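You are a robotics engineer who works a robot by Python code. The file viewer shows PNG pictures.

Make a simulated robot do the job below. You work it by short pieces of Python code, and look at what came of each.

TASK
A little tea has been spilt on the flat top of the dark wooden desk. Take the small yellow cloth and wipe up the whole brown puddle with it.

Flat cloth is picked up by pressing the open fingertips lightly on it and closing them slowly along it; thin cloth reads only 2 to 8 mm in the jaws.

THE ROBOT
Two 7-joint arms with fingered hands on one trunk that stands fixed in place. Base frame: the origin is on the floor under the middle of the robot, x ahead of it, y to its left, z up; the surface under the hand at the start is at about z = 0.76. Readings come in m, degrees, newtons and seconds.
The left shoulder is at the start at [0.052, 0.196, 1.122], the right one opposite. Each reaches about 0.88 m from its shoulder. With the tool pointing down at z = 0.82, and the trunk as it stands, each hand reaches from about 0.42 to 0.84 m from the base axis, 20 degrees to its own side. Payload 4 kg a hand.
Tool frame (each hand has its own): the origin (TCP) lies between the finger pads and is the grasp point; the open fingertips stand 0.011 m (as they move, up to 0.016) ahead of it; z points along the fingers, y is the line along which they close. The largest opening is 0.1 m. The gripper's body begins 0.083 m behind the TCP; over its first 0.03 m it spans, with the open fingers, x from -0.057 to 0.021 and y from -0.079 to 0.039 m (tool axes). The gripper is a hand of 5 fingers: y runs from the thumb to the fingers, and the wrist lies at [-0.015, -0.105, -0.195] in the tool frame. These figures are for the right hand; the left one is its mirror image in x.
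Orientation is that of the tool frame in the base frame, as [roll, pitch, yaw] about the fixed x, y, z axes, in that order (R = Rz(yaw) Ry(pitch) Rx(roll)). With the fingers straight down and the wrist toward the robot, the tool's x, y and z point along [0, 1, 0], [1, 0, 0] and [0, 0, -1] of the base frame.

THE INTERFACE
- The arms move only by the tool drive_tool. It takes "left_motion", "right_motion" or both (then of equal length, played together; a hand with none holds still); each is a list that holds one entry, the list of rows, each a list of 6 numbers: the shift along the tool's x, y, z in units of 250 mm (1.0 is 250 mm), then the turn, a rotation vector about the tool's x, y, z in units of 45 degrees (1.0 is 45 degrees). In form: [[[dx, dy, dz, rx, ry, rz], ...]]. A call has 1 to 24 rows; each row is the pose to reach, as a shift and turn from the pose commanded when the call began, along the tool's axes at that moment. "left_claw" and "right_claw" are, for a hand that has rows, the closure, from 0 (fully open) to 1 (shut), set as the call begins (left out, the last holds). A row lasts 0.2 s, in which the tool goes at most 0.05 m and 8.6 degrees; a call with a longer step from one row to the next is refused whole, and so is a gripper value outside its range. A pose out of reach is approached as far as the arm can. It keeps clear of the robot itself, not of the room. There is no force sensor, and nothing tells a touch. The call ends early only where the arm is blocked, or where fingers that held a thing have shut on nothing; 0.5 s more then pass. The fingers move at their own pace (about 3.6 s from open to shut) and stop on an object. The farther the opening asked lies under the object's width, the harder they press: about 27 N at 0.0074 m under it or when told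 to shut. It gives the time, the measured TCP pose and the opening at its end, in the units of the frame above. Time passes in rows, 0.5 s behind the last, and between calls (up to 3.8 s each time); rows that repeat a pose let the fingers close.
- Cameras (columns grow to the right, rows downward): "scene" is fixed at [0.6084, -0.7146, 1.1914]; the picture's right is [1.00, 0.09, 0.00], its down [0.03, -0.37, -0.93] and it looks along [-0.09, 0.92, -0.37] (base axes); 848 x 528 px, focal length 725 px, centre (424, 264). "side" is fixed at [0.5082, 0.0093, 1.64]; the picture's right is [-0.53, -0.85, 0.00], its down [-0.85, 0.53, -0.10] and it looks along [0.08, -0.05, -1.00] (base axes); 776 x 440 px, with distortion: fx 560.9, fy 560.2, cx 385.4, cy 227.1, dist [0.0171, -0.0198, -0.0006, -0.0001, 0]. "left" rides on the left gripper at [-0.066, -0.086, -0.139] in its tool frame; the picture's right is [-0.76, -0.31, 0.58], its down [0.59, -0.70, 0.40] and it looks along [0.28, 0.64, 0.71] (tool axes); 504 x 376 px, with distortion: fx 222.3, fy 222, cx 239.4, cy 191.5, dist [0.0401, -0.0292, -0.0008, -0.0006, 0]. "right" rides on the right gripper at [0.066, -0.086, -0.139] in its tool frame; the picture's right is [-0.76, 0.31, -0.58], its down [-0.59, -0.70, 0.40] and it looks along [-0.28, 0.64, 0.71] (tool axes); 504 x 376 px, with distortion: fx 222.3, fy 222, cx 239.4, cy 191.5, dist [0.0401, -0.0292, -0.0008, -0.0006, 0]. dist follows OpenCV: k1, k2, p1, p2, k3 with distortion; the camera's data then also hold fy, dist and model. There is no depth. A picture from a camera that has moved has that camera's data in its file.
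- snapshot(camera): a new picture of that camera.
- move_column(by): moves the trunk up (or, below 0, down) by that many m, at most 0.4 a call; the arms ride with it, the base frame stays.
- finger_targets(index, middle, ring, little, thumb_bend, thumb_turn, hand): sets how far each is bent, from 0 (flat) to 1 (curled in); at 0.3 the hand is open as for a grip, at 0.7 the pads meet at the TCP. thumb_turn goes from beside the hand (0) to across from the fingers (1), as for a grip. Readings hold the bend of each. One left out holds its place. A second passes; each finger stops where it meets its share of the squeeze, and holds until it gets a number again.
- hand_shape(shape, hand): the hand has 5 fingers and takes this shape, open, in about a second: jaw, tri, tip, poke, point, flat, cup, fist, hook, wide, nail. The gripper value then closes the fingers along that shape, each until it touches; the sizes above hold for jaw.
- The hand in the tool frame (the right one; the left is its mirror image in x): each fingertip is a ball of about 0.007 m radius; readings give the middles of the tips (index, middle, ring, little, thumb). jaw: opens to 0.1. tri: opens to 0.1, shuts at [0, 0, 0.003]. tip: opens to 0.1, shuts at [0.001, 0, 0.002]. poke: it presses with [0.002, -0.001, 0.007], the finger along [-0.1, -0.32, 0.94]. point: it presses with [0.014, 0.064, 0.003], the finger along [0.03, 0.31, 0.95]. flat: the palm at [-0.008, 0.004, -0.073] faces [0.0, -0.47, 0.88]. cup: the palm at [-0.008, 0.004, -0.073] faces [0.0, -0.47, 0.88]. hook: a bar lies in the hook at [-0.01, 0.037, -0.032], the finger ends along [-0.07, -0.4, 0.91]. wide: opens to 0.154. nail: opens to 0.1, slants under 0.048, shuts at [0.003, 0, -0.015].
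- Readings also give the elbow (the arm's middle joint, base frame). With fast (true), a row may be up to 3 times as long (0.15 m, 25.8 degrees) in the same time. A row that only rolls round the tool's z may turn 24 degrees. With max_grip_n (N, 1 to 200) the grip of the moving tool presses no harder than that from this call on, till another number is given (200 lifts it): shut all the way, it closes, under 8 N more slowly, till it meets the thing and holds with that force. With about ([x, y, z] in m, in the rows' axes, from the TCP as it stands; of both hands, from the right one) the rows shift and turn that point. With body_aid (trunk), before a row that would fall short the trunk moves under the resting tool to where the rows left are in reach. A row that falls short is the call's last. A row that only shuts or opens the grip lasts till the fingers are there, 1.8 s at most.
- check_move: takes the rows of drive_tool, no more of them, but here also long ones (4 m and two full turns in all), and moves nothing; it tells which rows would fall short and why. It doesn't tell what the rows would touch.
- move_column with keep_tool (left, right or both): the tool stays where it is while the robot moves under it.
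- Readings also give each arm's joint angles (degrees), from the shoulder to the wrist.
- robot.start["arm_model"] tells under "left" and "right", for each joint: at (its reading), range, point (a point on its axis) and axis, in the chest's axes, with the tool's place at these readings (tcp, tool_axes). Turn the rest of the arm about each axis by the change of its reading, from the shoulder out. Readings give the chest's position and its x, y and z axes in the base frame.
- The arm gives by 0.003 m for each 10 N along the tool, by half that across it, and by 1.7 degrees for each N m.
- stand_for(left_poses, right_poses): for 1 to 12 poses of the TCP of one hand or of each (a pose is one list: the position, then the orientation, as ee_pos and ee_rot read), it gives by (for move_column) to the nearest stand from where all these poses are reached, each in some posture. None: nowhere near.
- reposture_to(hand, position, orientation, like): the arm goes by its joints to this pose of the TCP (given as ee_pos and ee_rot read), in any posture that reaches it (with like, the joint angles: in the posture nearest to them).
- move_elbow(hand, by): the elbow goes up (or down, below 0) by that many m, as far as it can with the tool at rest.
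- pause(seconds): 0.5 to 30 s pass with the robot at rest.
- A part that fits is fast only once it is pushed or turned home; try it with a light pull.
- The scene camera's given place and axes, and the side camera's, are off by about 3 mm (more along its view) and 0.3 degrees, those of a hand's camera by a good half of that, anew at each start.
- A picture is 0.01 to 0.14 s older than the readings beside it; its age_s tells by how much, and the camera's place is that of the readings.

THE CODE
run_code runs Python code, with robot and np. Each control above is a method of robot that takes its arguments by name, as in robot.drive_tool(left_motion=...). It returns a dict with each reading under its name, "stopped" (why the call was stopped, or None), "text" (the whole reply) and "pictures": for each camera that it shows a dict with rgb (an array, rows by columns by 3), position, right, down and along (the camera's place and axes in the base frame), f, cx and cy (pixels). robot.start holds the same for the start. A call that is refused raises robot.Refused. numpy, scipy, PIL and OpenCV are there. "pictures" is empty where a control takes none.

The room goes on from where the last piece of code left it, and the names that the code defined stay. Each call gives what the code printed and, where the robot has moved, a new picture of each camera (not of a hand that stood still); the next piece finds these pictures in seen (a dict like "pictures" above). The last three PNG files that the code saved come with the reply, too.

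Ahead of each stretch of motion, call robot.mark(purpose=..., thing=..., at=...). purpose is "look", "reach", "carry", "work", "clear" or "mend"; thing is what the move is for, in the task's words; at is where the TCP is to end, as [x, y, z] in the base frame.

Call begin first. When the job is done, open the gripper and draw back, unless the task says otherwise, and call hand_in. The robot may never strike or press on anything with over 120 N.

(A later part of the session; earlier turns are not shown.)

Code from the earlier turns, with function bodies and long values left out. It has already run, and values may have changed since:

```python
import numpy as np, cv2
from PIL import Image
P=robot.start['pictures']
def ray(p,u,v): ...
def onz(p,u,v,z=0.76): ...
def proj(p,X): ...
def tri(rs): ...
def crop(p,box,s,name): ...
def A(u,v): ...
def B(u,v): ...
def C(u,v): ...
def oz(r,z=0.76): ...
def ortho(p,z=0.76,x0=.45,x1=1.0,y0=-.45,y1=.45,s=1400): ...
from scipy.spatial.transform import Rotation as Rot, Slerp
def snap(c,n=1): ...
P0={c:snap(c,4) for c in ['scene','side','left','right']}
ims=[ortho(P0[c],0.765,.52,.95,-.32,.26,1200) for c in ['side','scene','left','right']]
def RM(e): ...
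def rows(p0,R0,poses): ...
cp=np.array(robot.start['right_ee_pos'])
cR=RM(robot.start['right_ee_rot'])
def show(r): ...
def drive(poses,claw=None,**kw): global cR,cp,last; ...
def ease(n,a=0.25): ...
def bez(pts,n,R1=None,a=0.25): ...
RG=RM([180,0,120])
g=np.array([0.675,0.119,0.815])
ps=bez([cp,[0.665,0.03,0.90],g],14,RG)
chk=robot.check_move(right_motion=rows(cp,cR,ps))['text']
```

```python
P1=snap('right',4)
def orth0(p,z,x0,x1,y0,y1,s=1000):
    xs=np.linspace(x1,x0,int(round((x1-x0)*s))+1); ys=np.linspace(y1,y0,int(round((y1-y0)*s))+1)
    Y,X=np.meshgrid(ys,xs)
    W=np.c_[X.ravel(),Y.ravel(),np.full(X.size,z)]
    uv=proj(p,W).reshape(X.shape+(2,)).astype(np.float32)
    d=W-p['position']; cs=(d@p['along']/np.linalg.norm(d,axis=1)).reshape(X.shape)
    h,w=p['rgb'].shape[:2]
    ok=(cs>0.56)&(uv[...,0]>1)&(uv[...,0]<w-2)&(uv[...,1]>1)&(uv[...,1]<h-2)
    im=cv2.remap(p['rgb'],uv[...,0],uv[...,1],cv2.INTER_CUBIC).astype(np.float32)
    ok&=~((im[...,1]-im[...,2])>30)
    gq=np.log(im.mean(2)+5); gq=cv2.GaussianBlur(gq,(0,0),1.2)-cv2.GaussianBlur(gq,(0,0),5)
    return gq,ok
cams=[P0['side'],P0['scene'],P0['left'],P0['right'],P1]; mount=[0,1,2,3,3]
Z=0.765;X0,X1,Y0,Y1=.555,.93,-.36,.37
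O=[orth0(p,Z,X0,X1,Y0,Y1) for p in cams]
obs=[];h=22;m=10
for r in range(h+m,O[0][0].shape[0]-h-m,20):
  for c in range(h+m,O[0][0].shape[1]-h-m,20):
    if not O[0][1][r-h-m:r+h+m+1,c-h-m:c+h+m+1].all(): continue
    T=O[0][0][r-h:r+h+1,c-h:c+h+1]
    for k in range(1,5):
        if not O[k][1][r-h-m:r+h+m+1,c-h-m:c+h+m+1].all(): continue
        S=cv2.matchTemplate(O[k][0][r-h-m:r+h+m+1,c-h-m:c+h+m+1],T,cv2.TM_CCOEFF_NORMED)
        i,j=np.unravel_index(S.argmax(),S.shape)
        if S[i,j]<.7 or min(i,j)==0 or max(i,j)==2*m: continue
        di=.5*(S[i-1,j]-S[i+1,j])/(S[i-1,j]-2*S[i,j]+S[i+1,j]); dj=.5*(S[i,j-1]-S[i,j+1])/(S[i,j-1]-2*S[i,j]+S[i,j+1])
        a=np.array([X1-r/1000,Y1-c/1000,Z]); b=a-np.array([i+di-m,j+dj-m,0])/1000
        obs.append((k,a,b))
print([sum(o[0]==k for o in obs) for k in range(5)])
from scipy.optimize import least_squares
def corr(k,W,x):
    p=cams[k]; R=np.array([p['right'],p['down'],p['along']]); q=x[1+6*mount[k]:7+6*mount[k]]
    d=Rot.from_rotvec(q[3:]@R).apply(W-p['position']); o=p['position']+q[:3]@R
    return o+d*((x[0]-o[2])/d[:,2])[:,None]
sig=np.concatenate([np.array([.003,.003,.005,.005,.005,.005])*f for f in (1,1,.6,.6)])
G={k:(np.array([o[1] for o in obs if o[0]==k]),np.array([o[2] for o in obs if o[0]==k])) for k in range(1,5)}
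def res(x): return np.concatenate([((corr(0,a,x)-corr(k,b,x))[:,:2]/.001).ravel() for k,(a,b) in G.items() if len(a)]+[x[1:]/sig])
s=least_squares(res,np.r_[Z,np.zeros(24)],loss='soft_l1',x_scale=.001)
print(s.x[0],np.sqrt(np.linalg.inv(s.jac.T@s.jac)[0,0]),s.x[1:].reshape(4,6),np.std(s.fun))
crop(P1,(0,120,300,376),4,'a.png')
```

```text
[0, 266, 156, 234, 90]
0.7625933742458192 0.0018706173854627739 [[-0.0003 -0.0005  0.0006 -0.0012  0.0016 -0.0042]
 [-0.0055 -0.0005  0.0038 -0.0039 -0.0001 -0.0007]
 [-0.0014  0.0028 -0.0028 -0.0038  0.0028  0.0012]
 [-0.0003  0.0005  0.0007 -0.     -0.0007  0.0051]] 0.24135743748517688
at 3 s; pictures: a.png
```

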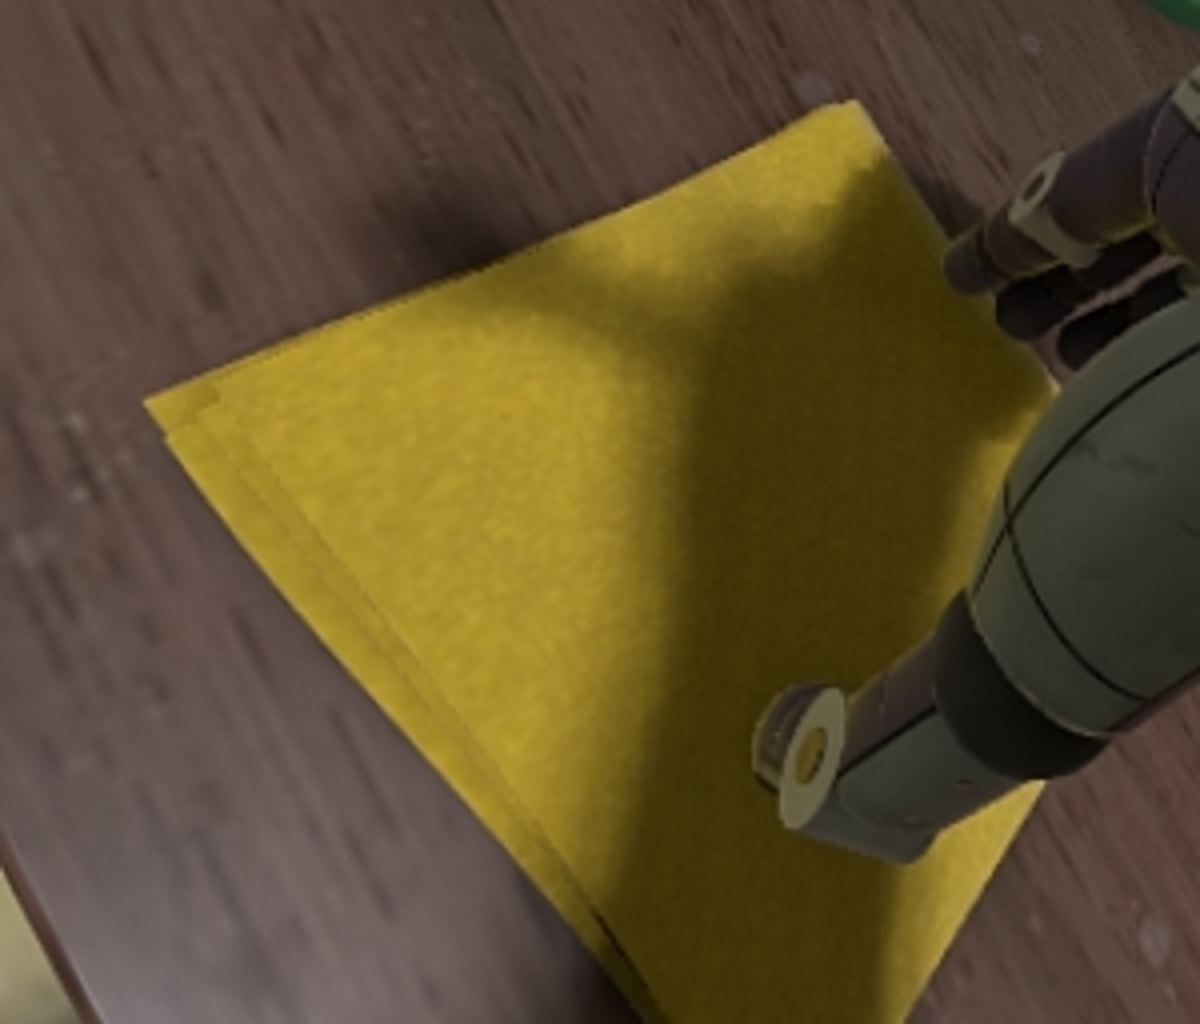

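```python
robot.mark(purpose='reach',thing='small yellow cloth',at=[0.675,0.119,0.7755])
drive([(np.array([.675,.119,z]),RG) for z in (.803,.790,.782,.778,.7755)])
crop(last['pictures']['scene'],(440,220,660,390),6,'a.png')
crop(last['pictures']['right'],(0,80,330,376),4,'b.png')
```

```text
cmd [0.675  0.119  0.7755]
stopped None
time_s 5.5
right_ee_pos [0.6724, 0.1187, 0.7769]
right_ee_rot [-179.7, 0.1, 119.8]
right_grip_width 0.085
right_bend [0.36, 0.36, 0.36, 0.36, 0.35, 0.98]
right_fingertips [[0.0067, 0.0489, 0.0023], [-0.0105, 0.0491, 0.0031], [-0.0266, 0.0495, 0.0009], [-0.0435, 0.0491, -0.0178], [0.0001, -0.0501, 0.0028]]
right_joint angles [66.2, -1.2, -59.8, 56.1, 36.5, -60.2, 19.8]
right_elbow [0.3537, -0.1631, 0.9659]
left_ee_pos [0.5263, 0.2188, 0.9761]
Traceback (most recent call last):
  File "code6", line 4, in <module>
    crop(last['pictures']['scene'],(440,220,660,390),6,'a.png')
         ~~~~~~~~~~~~~~~~^^^^^^^^^
KeyError: 'scene'
at 6 s; pictures: scene, right, side
```

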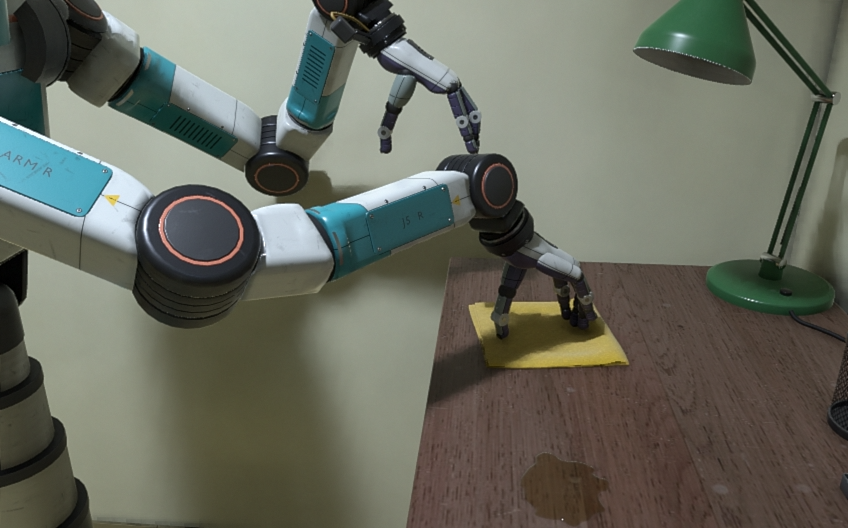

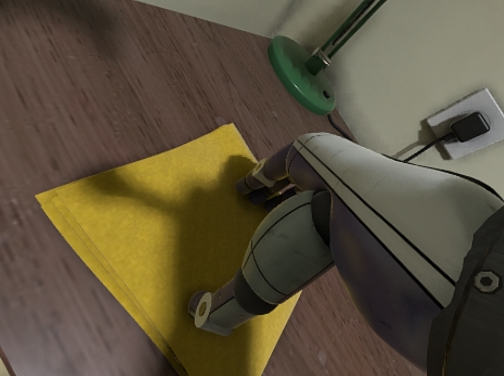

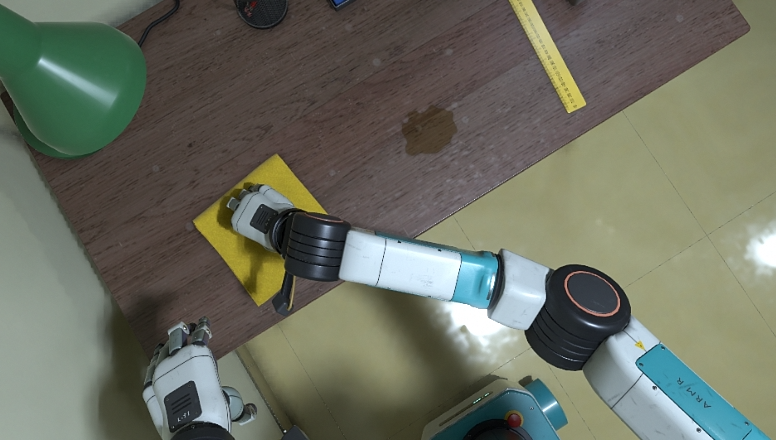

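```python
r=robot.snapshot(camera='right'); print(r['text'])
crop(seen['scene'],(440,220,660,390),6,'a.png')
crop(seen['right'],(0,80,330,376),4,'b.png')
print(seen['right']['position'],P1['position'])
```

```text
taken
[0.5661 0.1332 0.9165] [0.5677 0.1332 0.9537]
at 6 s; pictures: a.png, b.png
```

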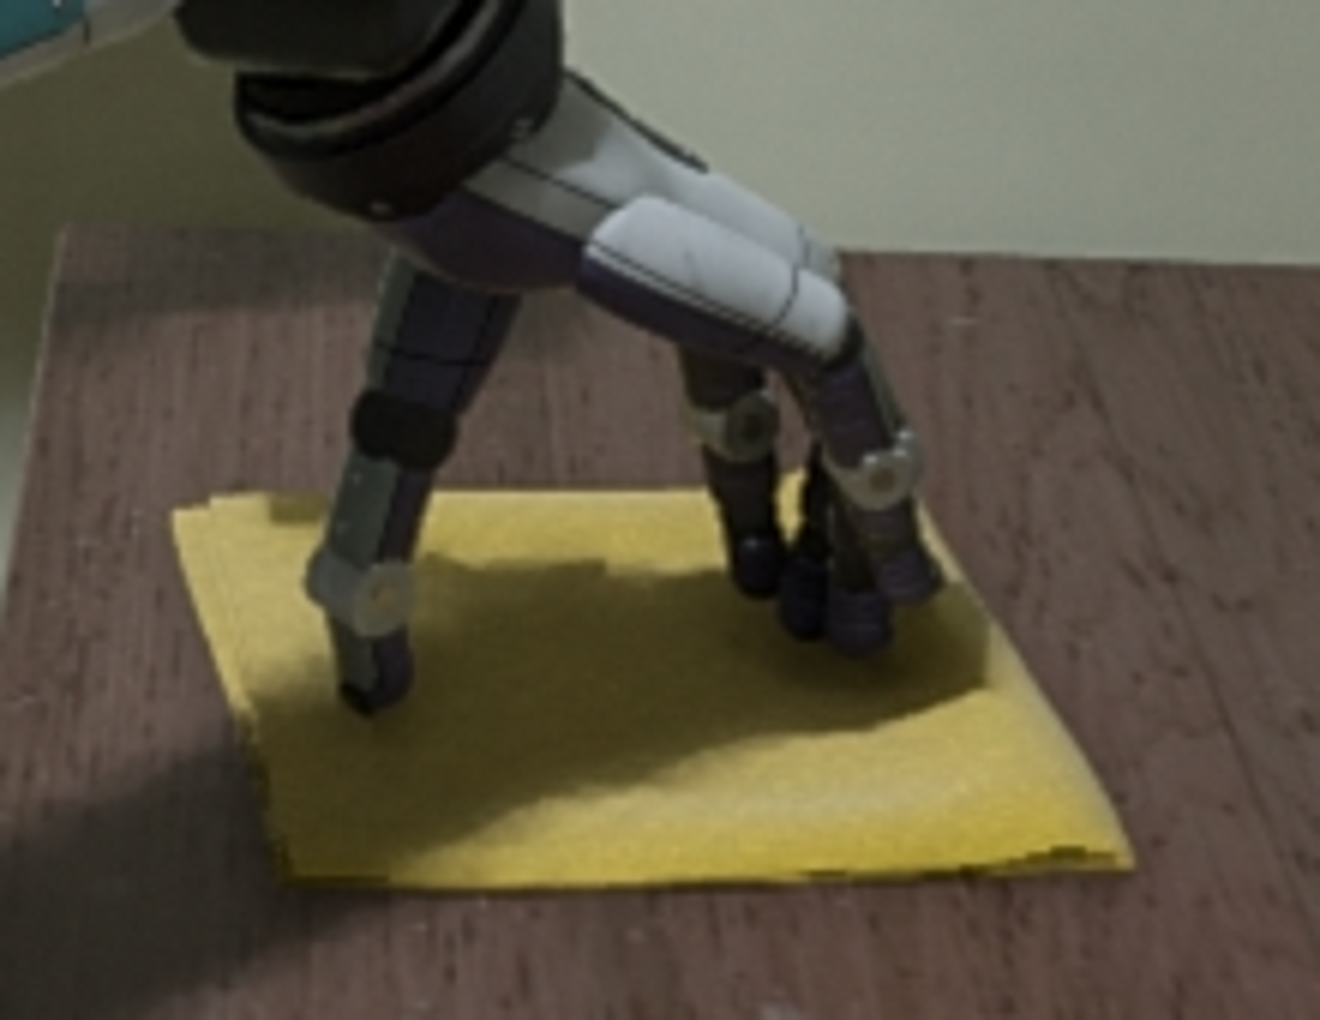

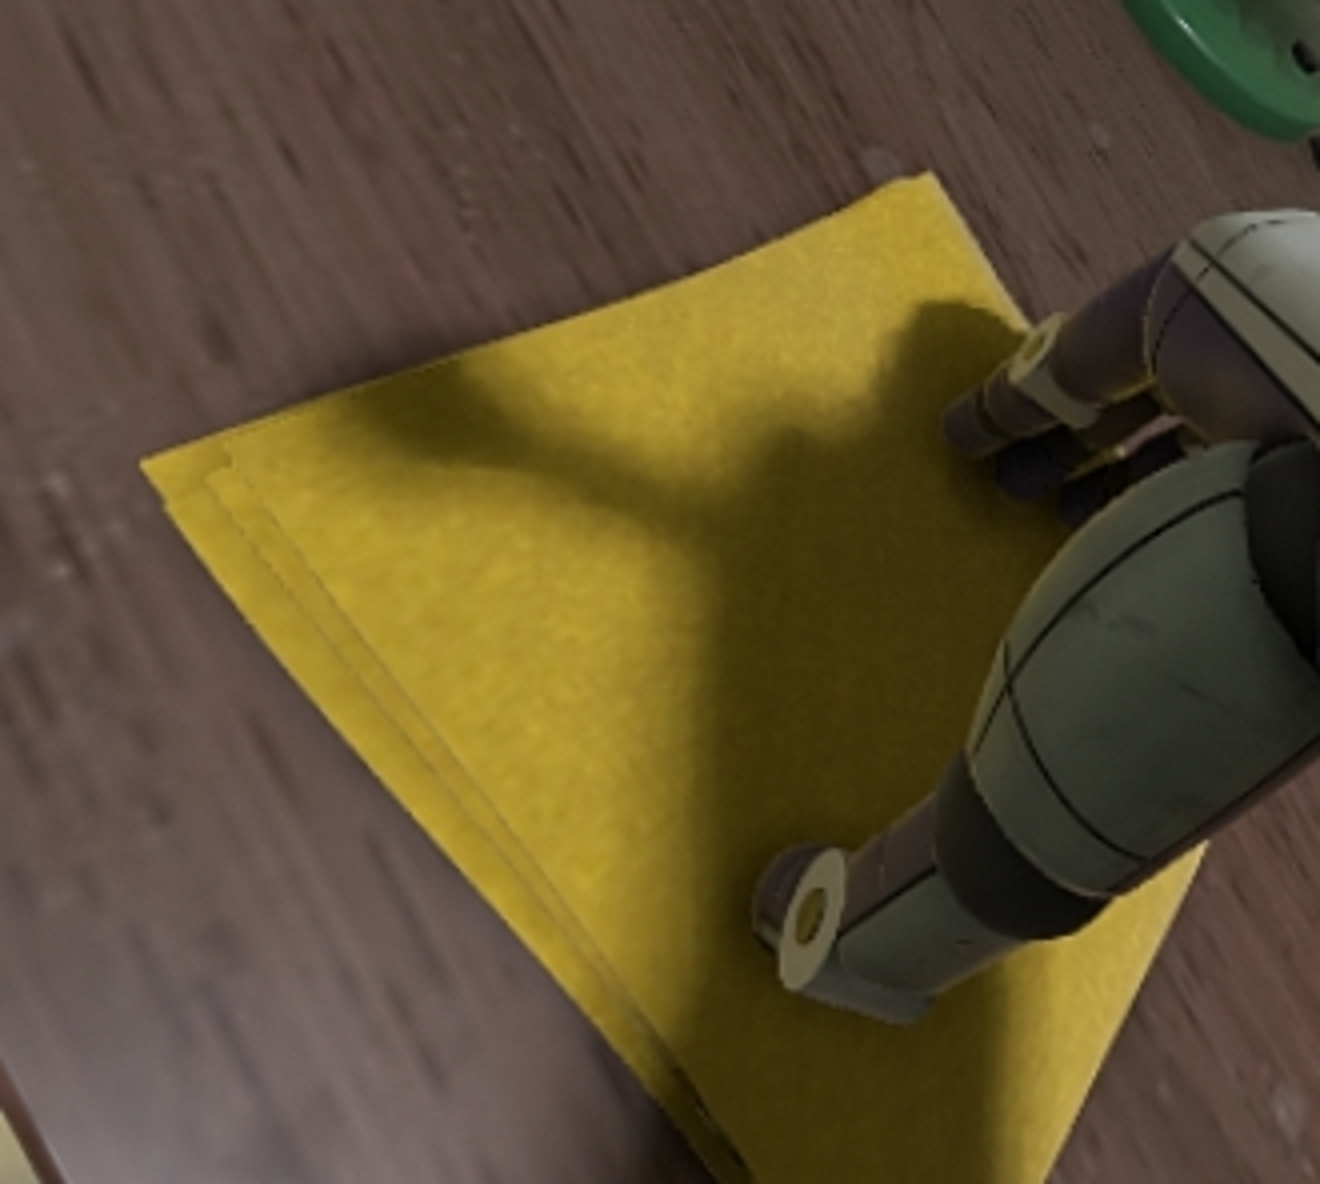

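```python
robot.mark(purpose='reach',thing='small yellow cloth',at=[0.675,0.119,0.774])
drive([(np.array([.675,.119,z]),RG) for z in [.7745]+list(np.linspace(.774,.7735,13))],1.0)
def look(sb=(440,220,660,390),rb=(0,80,330,376)):
    global S
    S={c:snap(c) for c in ['scene','right','left']}
    crop(S['scene'],sb,5,'a.png'); crop(S['right'],rb,3,'b.png'); crop(S['left'],(220,0,504,280),3,'c.png')
look()
```

```text
cmd [0.675  0.119  0.7735]
stopped None
time_s 12.8
right_ee_pos [0.6745, 0.118, 0.7746]
right_ee_rot [-179.6, 0.1, 119.8]
right_grip_width 0.0
right_bend [0.66, 0.75, 0.71, 0.72, 0.73, 1.0]
right_fingertips [[0.0086, 0.0112, 0.0025], [-0.0109, -0.0041, 0.0009], [-0.0264, 0.0031, 0.0015], [-0.0427, 0.0051, -0.0117], [0.0003, 0.0074, -0.0016]]
right_joint angles [66.2, -1.4, -59.8, 55.5, 36.5, -59.9, 19.6]
right_elbow [0.3559, -0.1633, 0.9659]
left_ee_pos [0.5263, 0.2188, 0.976]
at 13 s; pictures: scene, right, side, a.png, b.png, c.png
```

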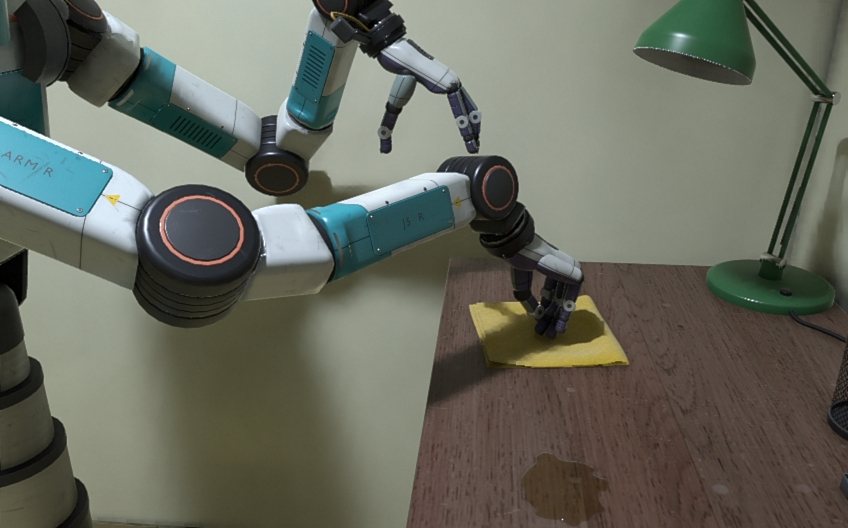

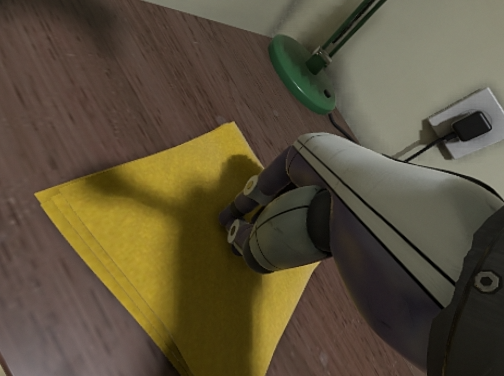

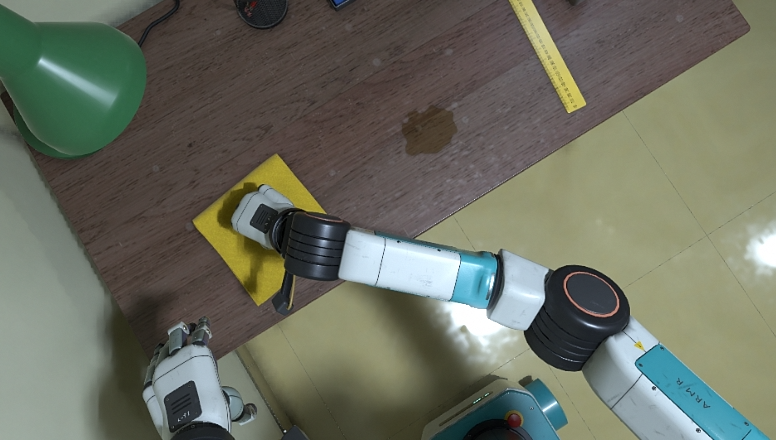

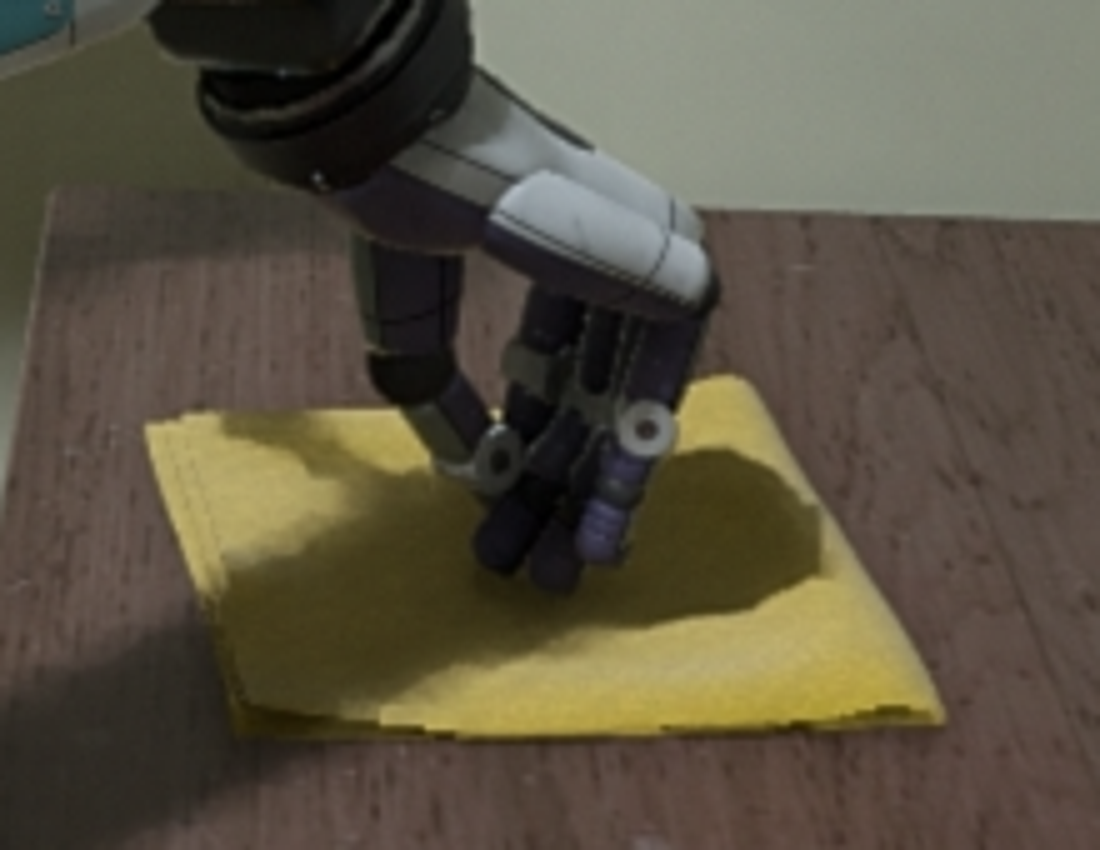

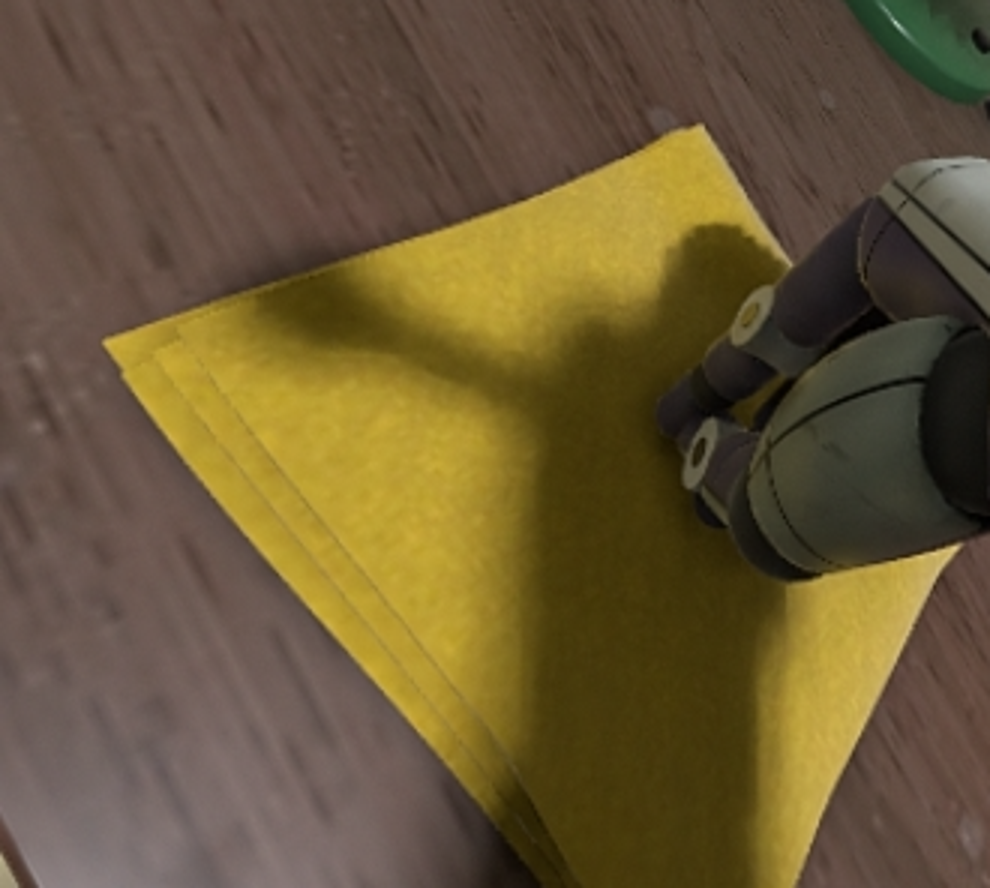

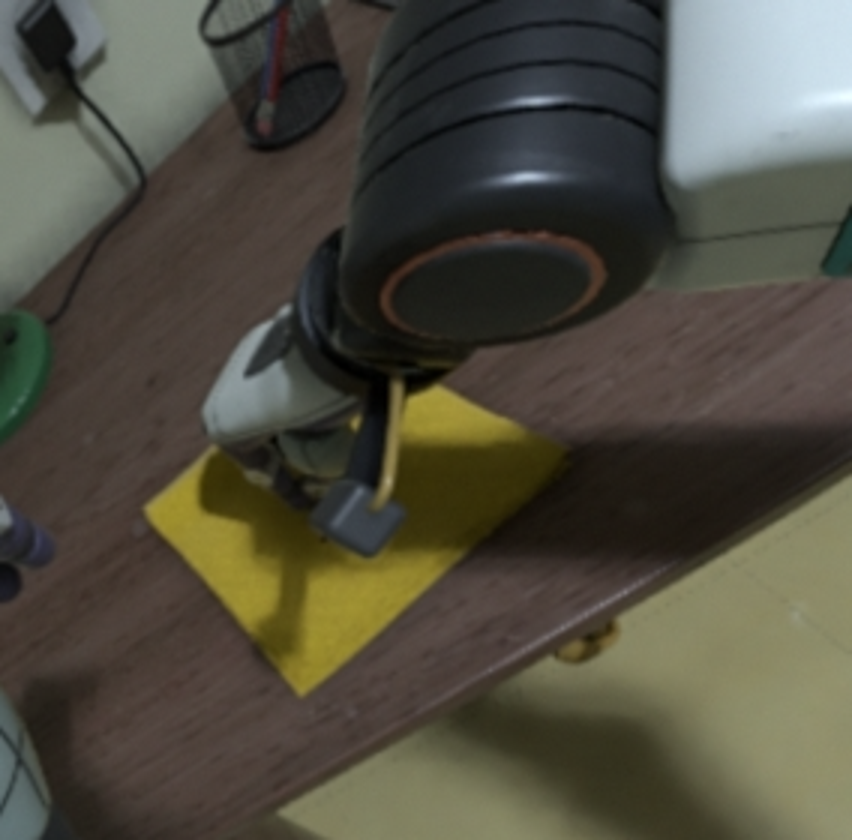

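```python
P2=snap('right',4); Sc=snap('scene',4)
def cray(p,k,u,v):
    o,d=ray(p,u,v); R=np.array([p['right'],p['down'],p['along']]); q=s.x[1+6*k:7+6*k]
    return o+q[:3]@R, Rot.from_rotvec(q[3:]@R).apply(d)
def Bs(u,v): return cray(Sc,1,440+(u+.5)/5-.5,220+(v+.5)/5-.5)
def Rr(u,v): return cray(P2,3,(u+.5)/3-.5,80+(v+.5)/3-.5)
print('nl corner',tri([Bs(144,425),Rr(103,342)]),'top layer',tri([Bs(182,414),Rr(174,320)]))
print('spot',tri([Bs(75,460),Rr(38,420)]),tri([Bs(797,267),Rr(828,99)]))
p=np.array(last['right_ee_pos']);R=RM(last['right_ee_rot'])
tips=p+R.apply(last['right_fingertips']); print(tips)
im=cv2.resize(Sc['rgb'][280:360,500:600],None,fx=12,fy=12,interpolation=cv2.INTER_CUBIC)
Rc=np.array([Sc['right'],Sc['down'],Sc['along']]); q=s.x[7:13]
for t in tips:
    tt=Sc['position']+Rot.from_rotvec(q[3:]@Rc).inv().apply(t-Sc['position']-q[:3]@Rc)
    u,v=proj(Sc,tt)[0]; cv2.circle(im,(int((u-500+.5)*12),int((v-280+.5)*12)),int(.007*725/.925*12),(255,0,0),1)
Image.fromarray(im).save('a.png')
crop(P2,(20,150,280,376),5,'b.png')
```

```text
nl corner (array([0.5798, 0.1955, 0.7638]), [0.0008344175469969973, 0.0008344175469970367]) top layer (array([0.59  , 0.1944, 0.7682]), [0.000670471977314775, 0.0006704719773148196])
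spot (array([0.5645, 0.1879, 0.756 ]), [0.004020432158029408, 0.004020432158029213]) (array([0.7499, 0.1911, 0.8179]), [0.0016361330024552132, 0.0016361330024552054])
[[0.6799 0.131  0.772 ]
 [0.6764 0.1065 0.7737]
 [0.6903 0.0966 0.7731]
 [0.7002 0.0835 0.7863]
 [0.6808 0.1219 0.7761]]
at 13 s; pictures: a.png, b.png
```

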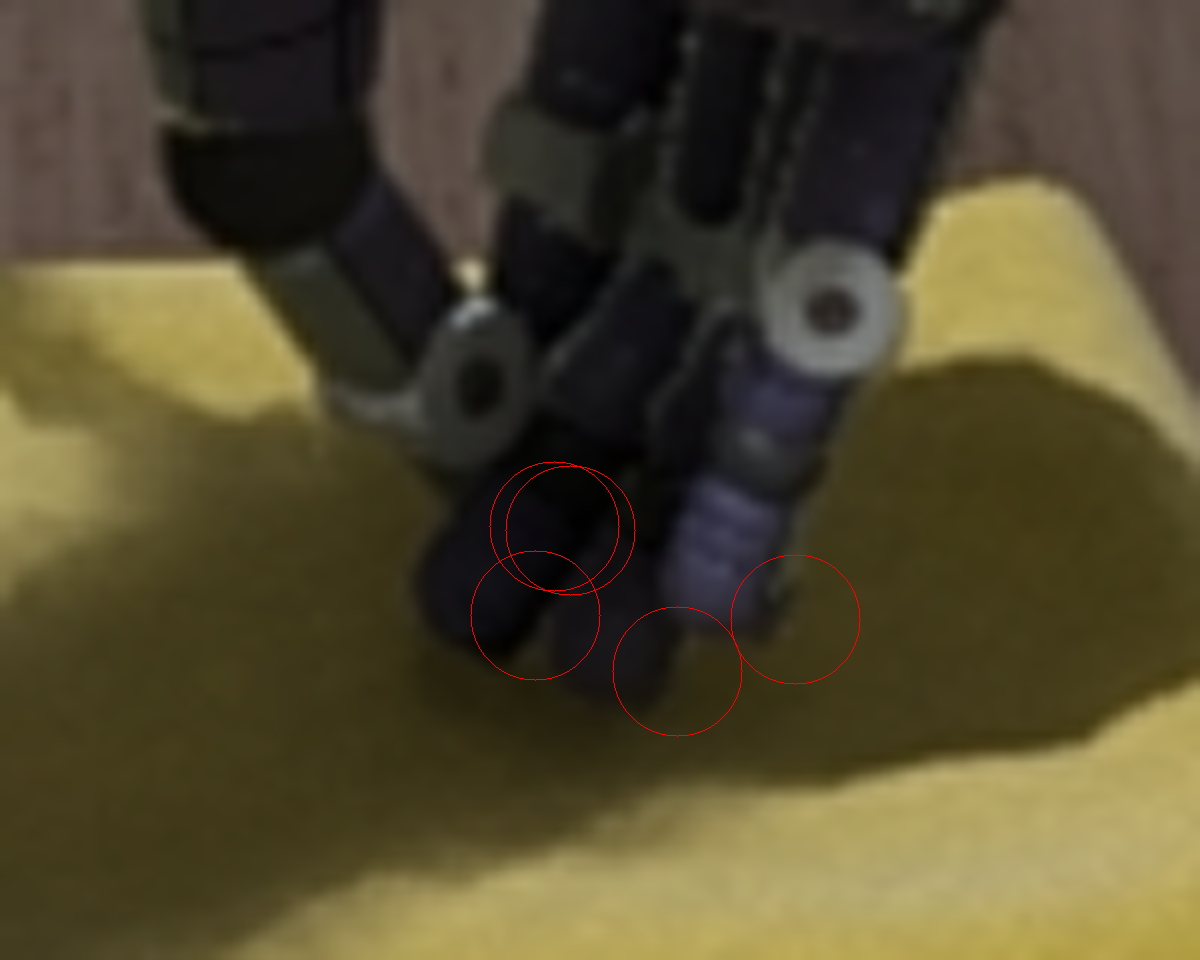

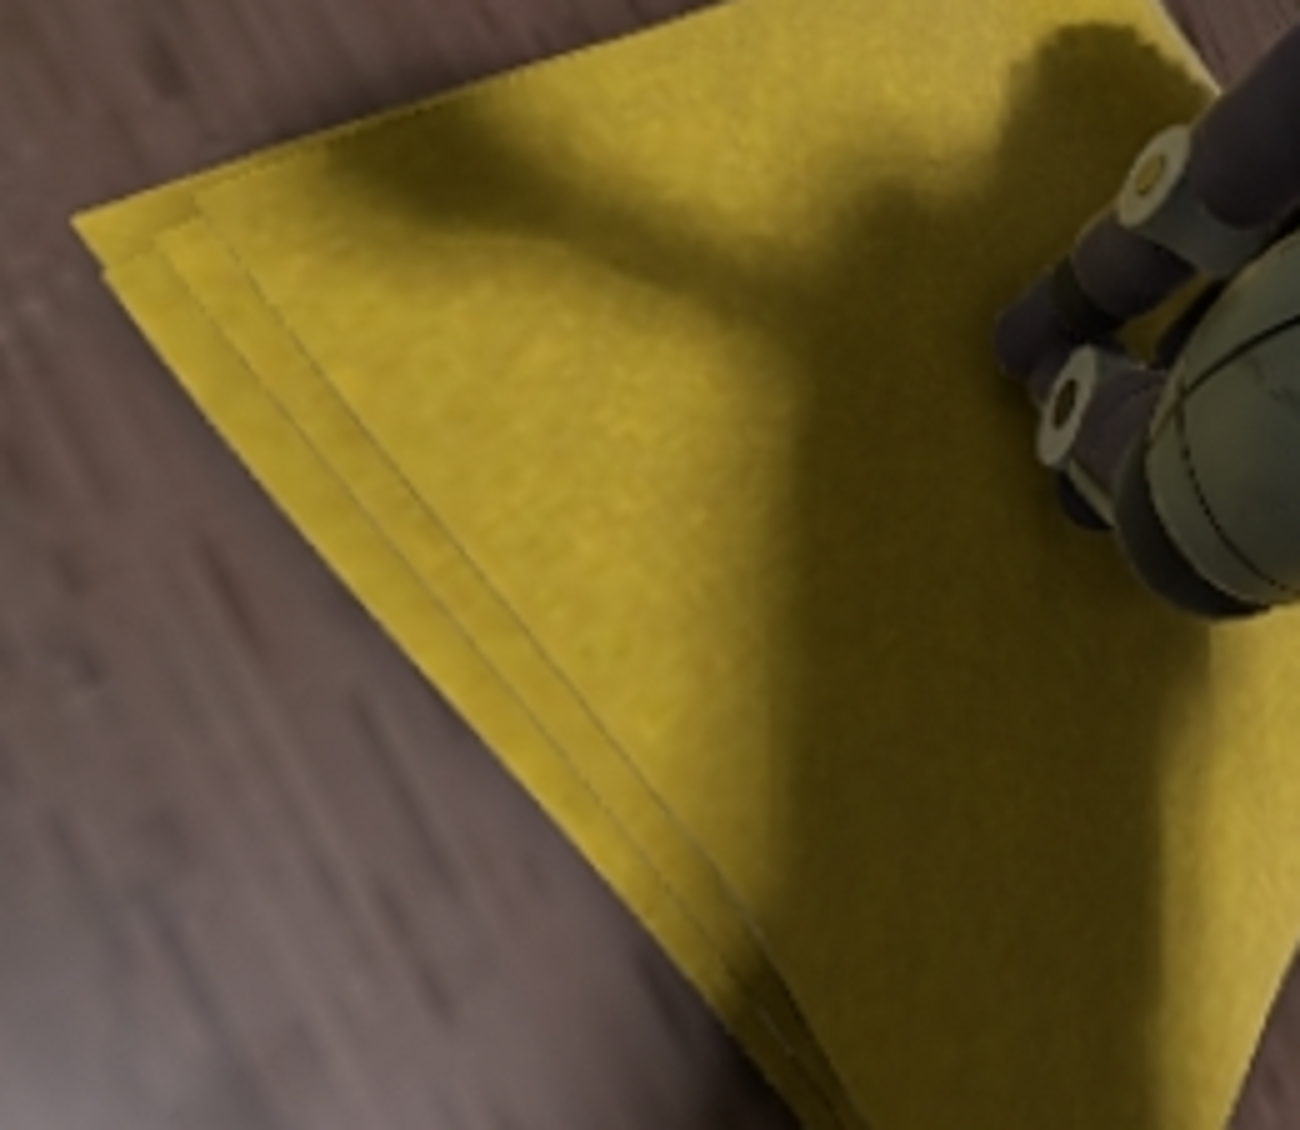

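```python
robot.mark(purpose='mend',thing='small yellow cloth',at=[0.675,0.119,0.769])
zs=[.782,.787,.789,.790,.7905,.791,.791,.7905,.790,.789,.787,.785,.782,.779,.775,.7715,.769]
drive([(np.array([.675,.119,z]),RG) for z in zs],0.15)
look()
```

```text
cmd [0.675 0.119 0.769]
stopped None
time_s 16.7
right_ee_pos [0.674, 0.1193, 0.7738]
right_ee_rot [-179.7, 0.0, 119.7]
right_grip_width 0.0866
right_bend [0.36, 0.36, 0.36, 0.36, 0.35, 0.98]
right_fingertips [[0.0063, 0.0487, 0.0017], [-0.0102, 0.0483, 0.0039], [-0.027, 0.0505, 0.0008], [-0.0423, 0.0479, -0.0175], [-0.0004, -0.0507, 0.0027]]
right_joint angles [66.1, -1.7, -59.4, 54.9, 36.4, -59.8, 19.1]
right_elbow [0.3574, -0.1597, 0.9626]
left_ee_pos [0.5261, 0.2185, 0.9763]
at 17 s; pictures: scene, right, side, a.png, b.png, c.png
```

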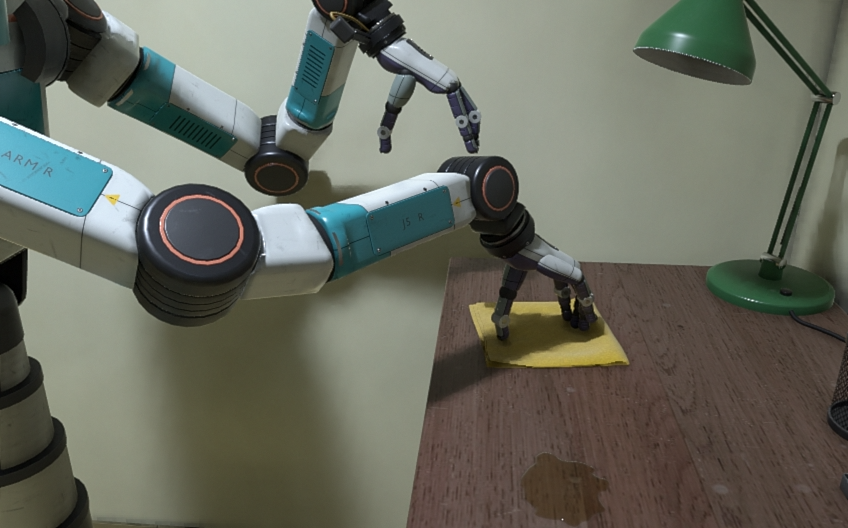

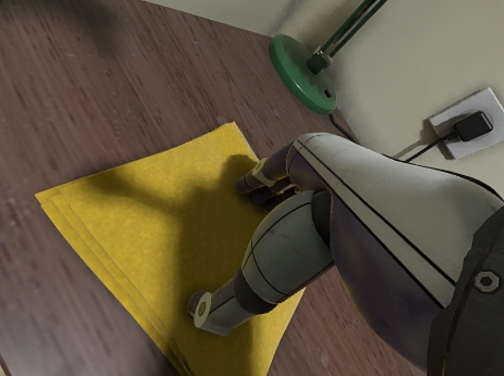

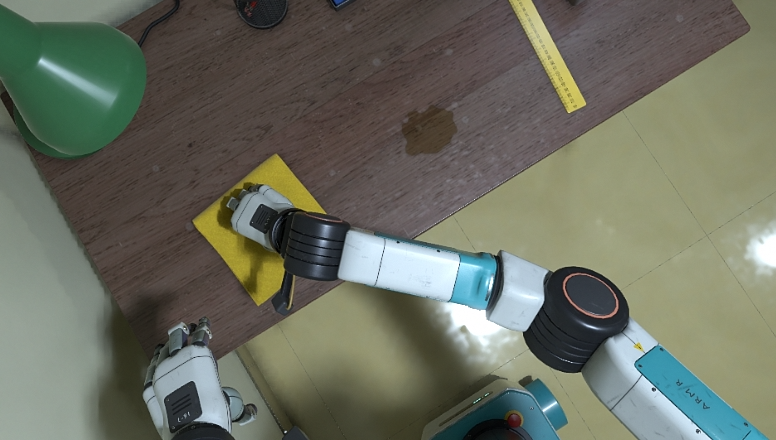

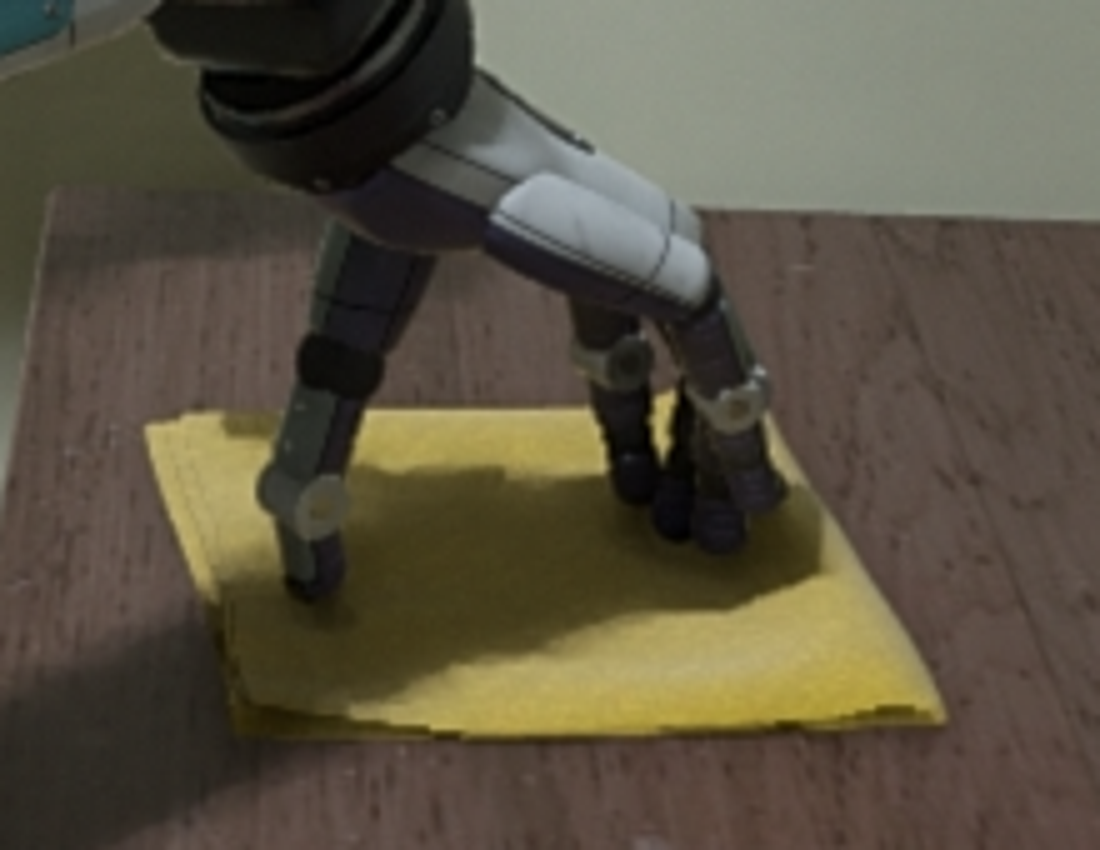

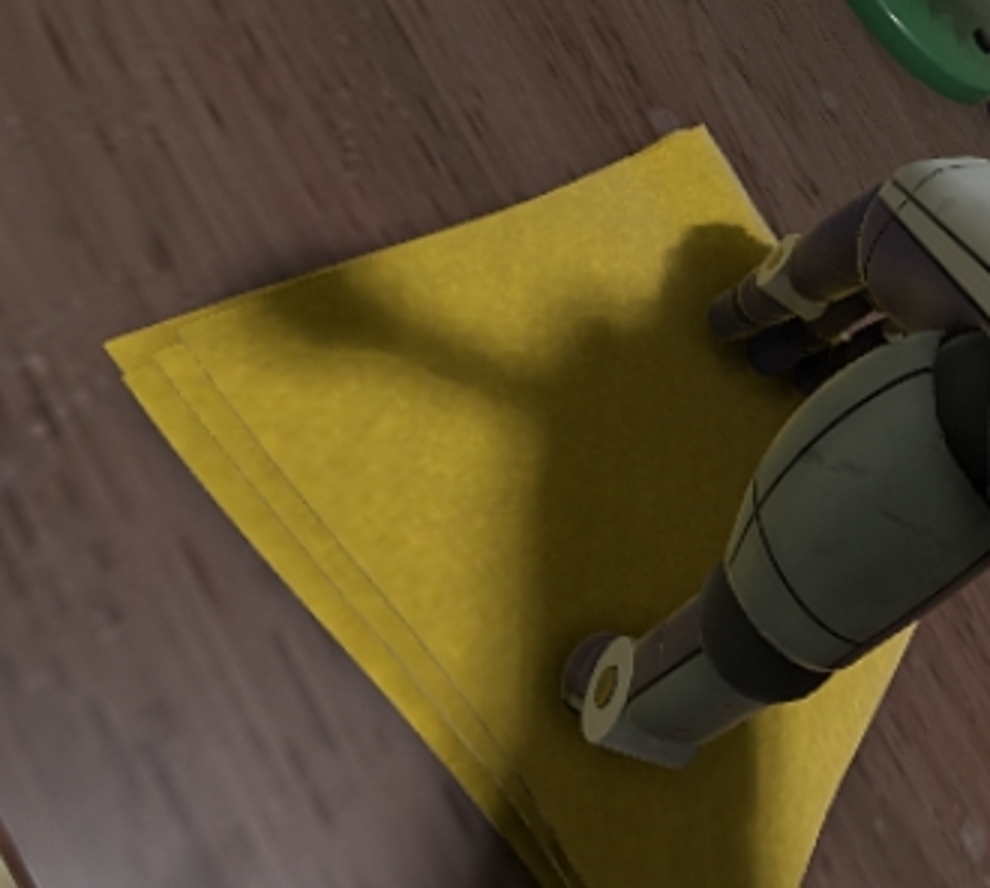

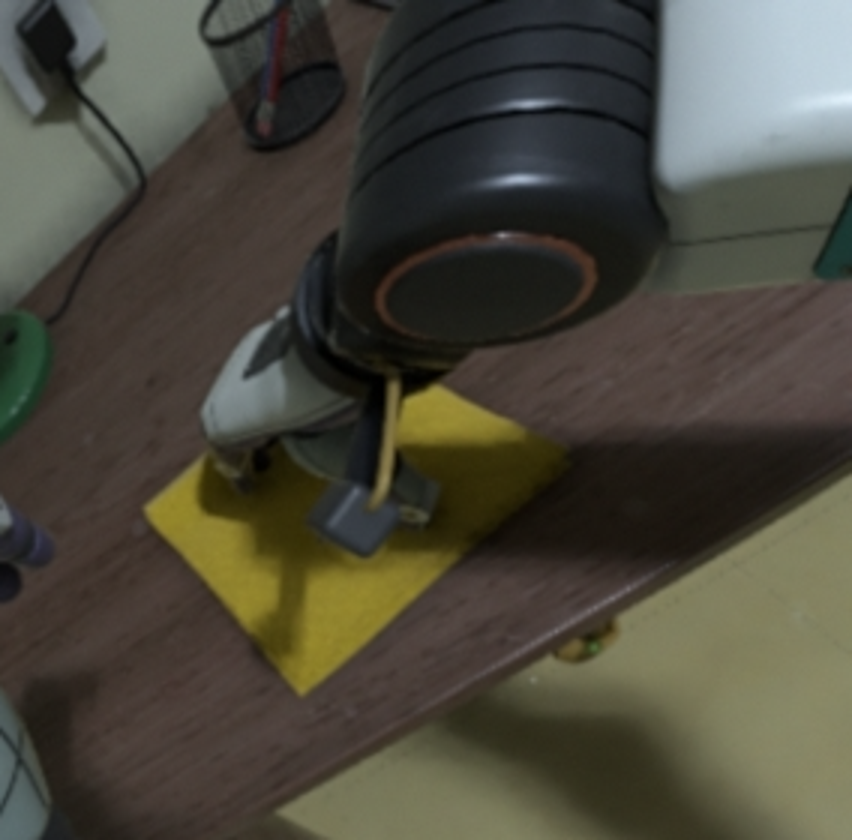

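```python
robot.mark(purpose='reach',thing='small yellow cloth',at=[0.675,0.119,0.769])
drive([(cp.copy(),RG)]*2,0.55)
look()
```

```text
cmd [0.675 0.119 0.769]
stopped None
time_s 18.6
right_ee_pos [0.6752, 0.119, 0.7731]
right_ee_rot [179.8, 0.2, 120.0]
right_grip_width 0.0238
right_bend [0.7, 0.65, 0.66, 0.66, 0.61, 1.0]
right_fingertips [[0.0053, 0.011, 0.0024], [-0.0106, 0.0141, 0.002], [-0.0263, 0.012, 0.0001], [-0.043, 0.0144, -0.0109], [0.0012, -0.0113, -0.0017]]
right_joint angles [65.7, -1.4, -59.4, 55.5, 35.9, -59.3, 19.3]
right_elbow [0.3589, -0.1601, 0.9629]
left_ee_pos [0.5266, 0.2184, 0.9761]
at 19 s; pictures: scene, right, side, a.png, b.png, c.png
```

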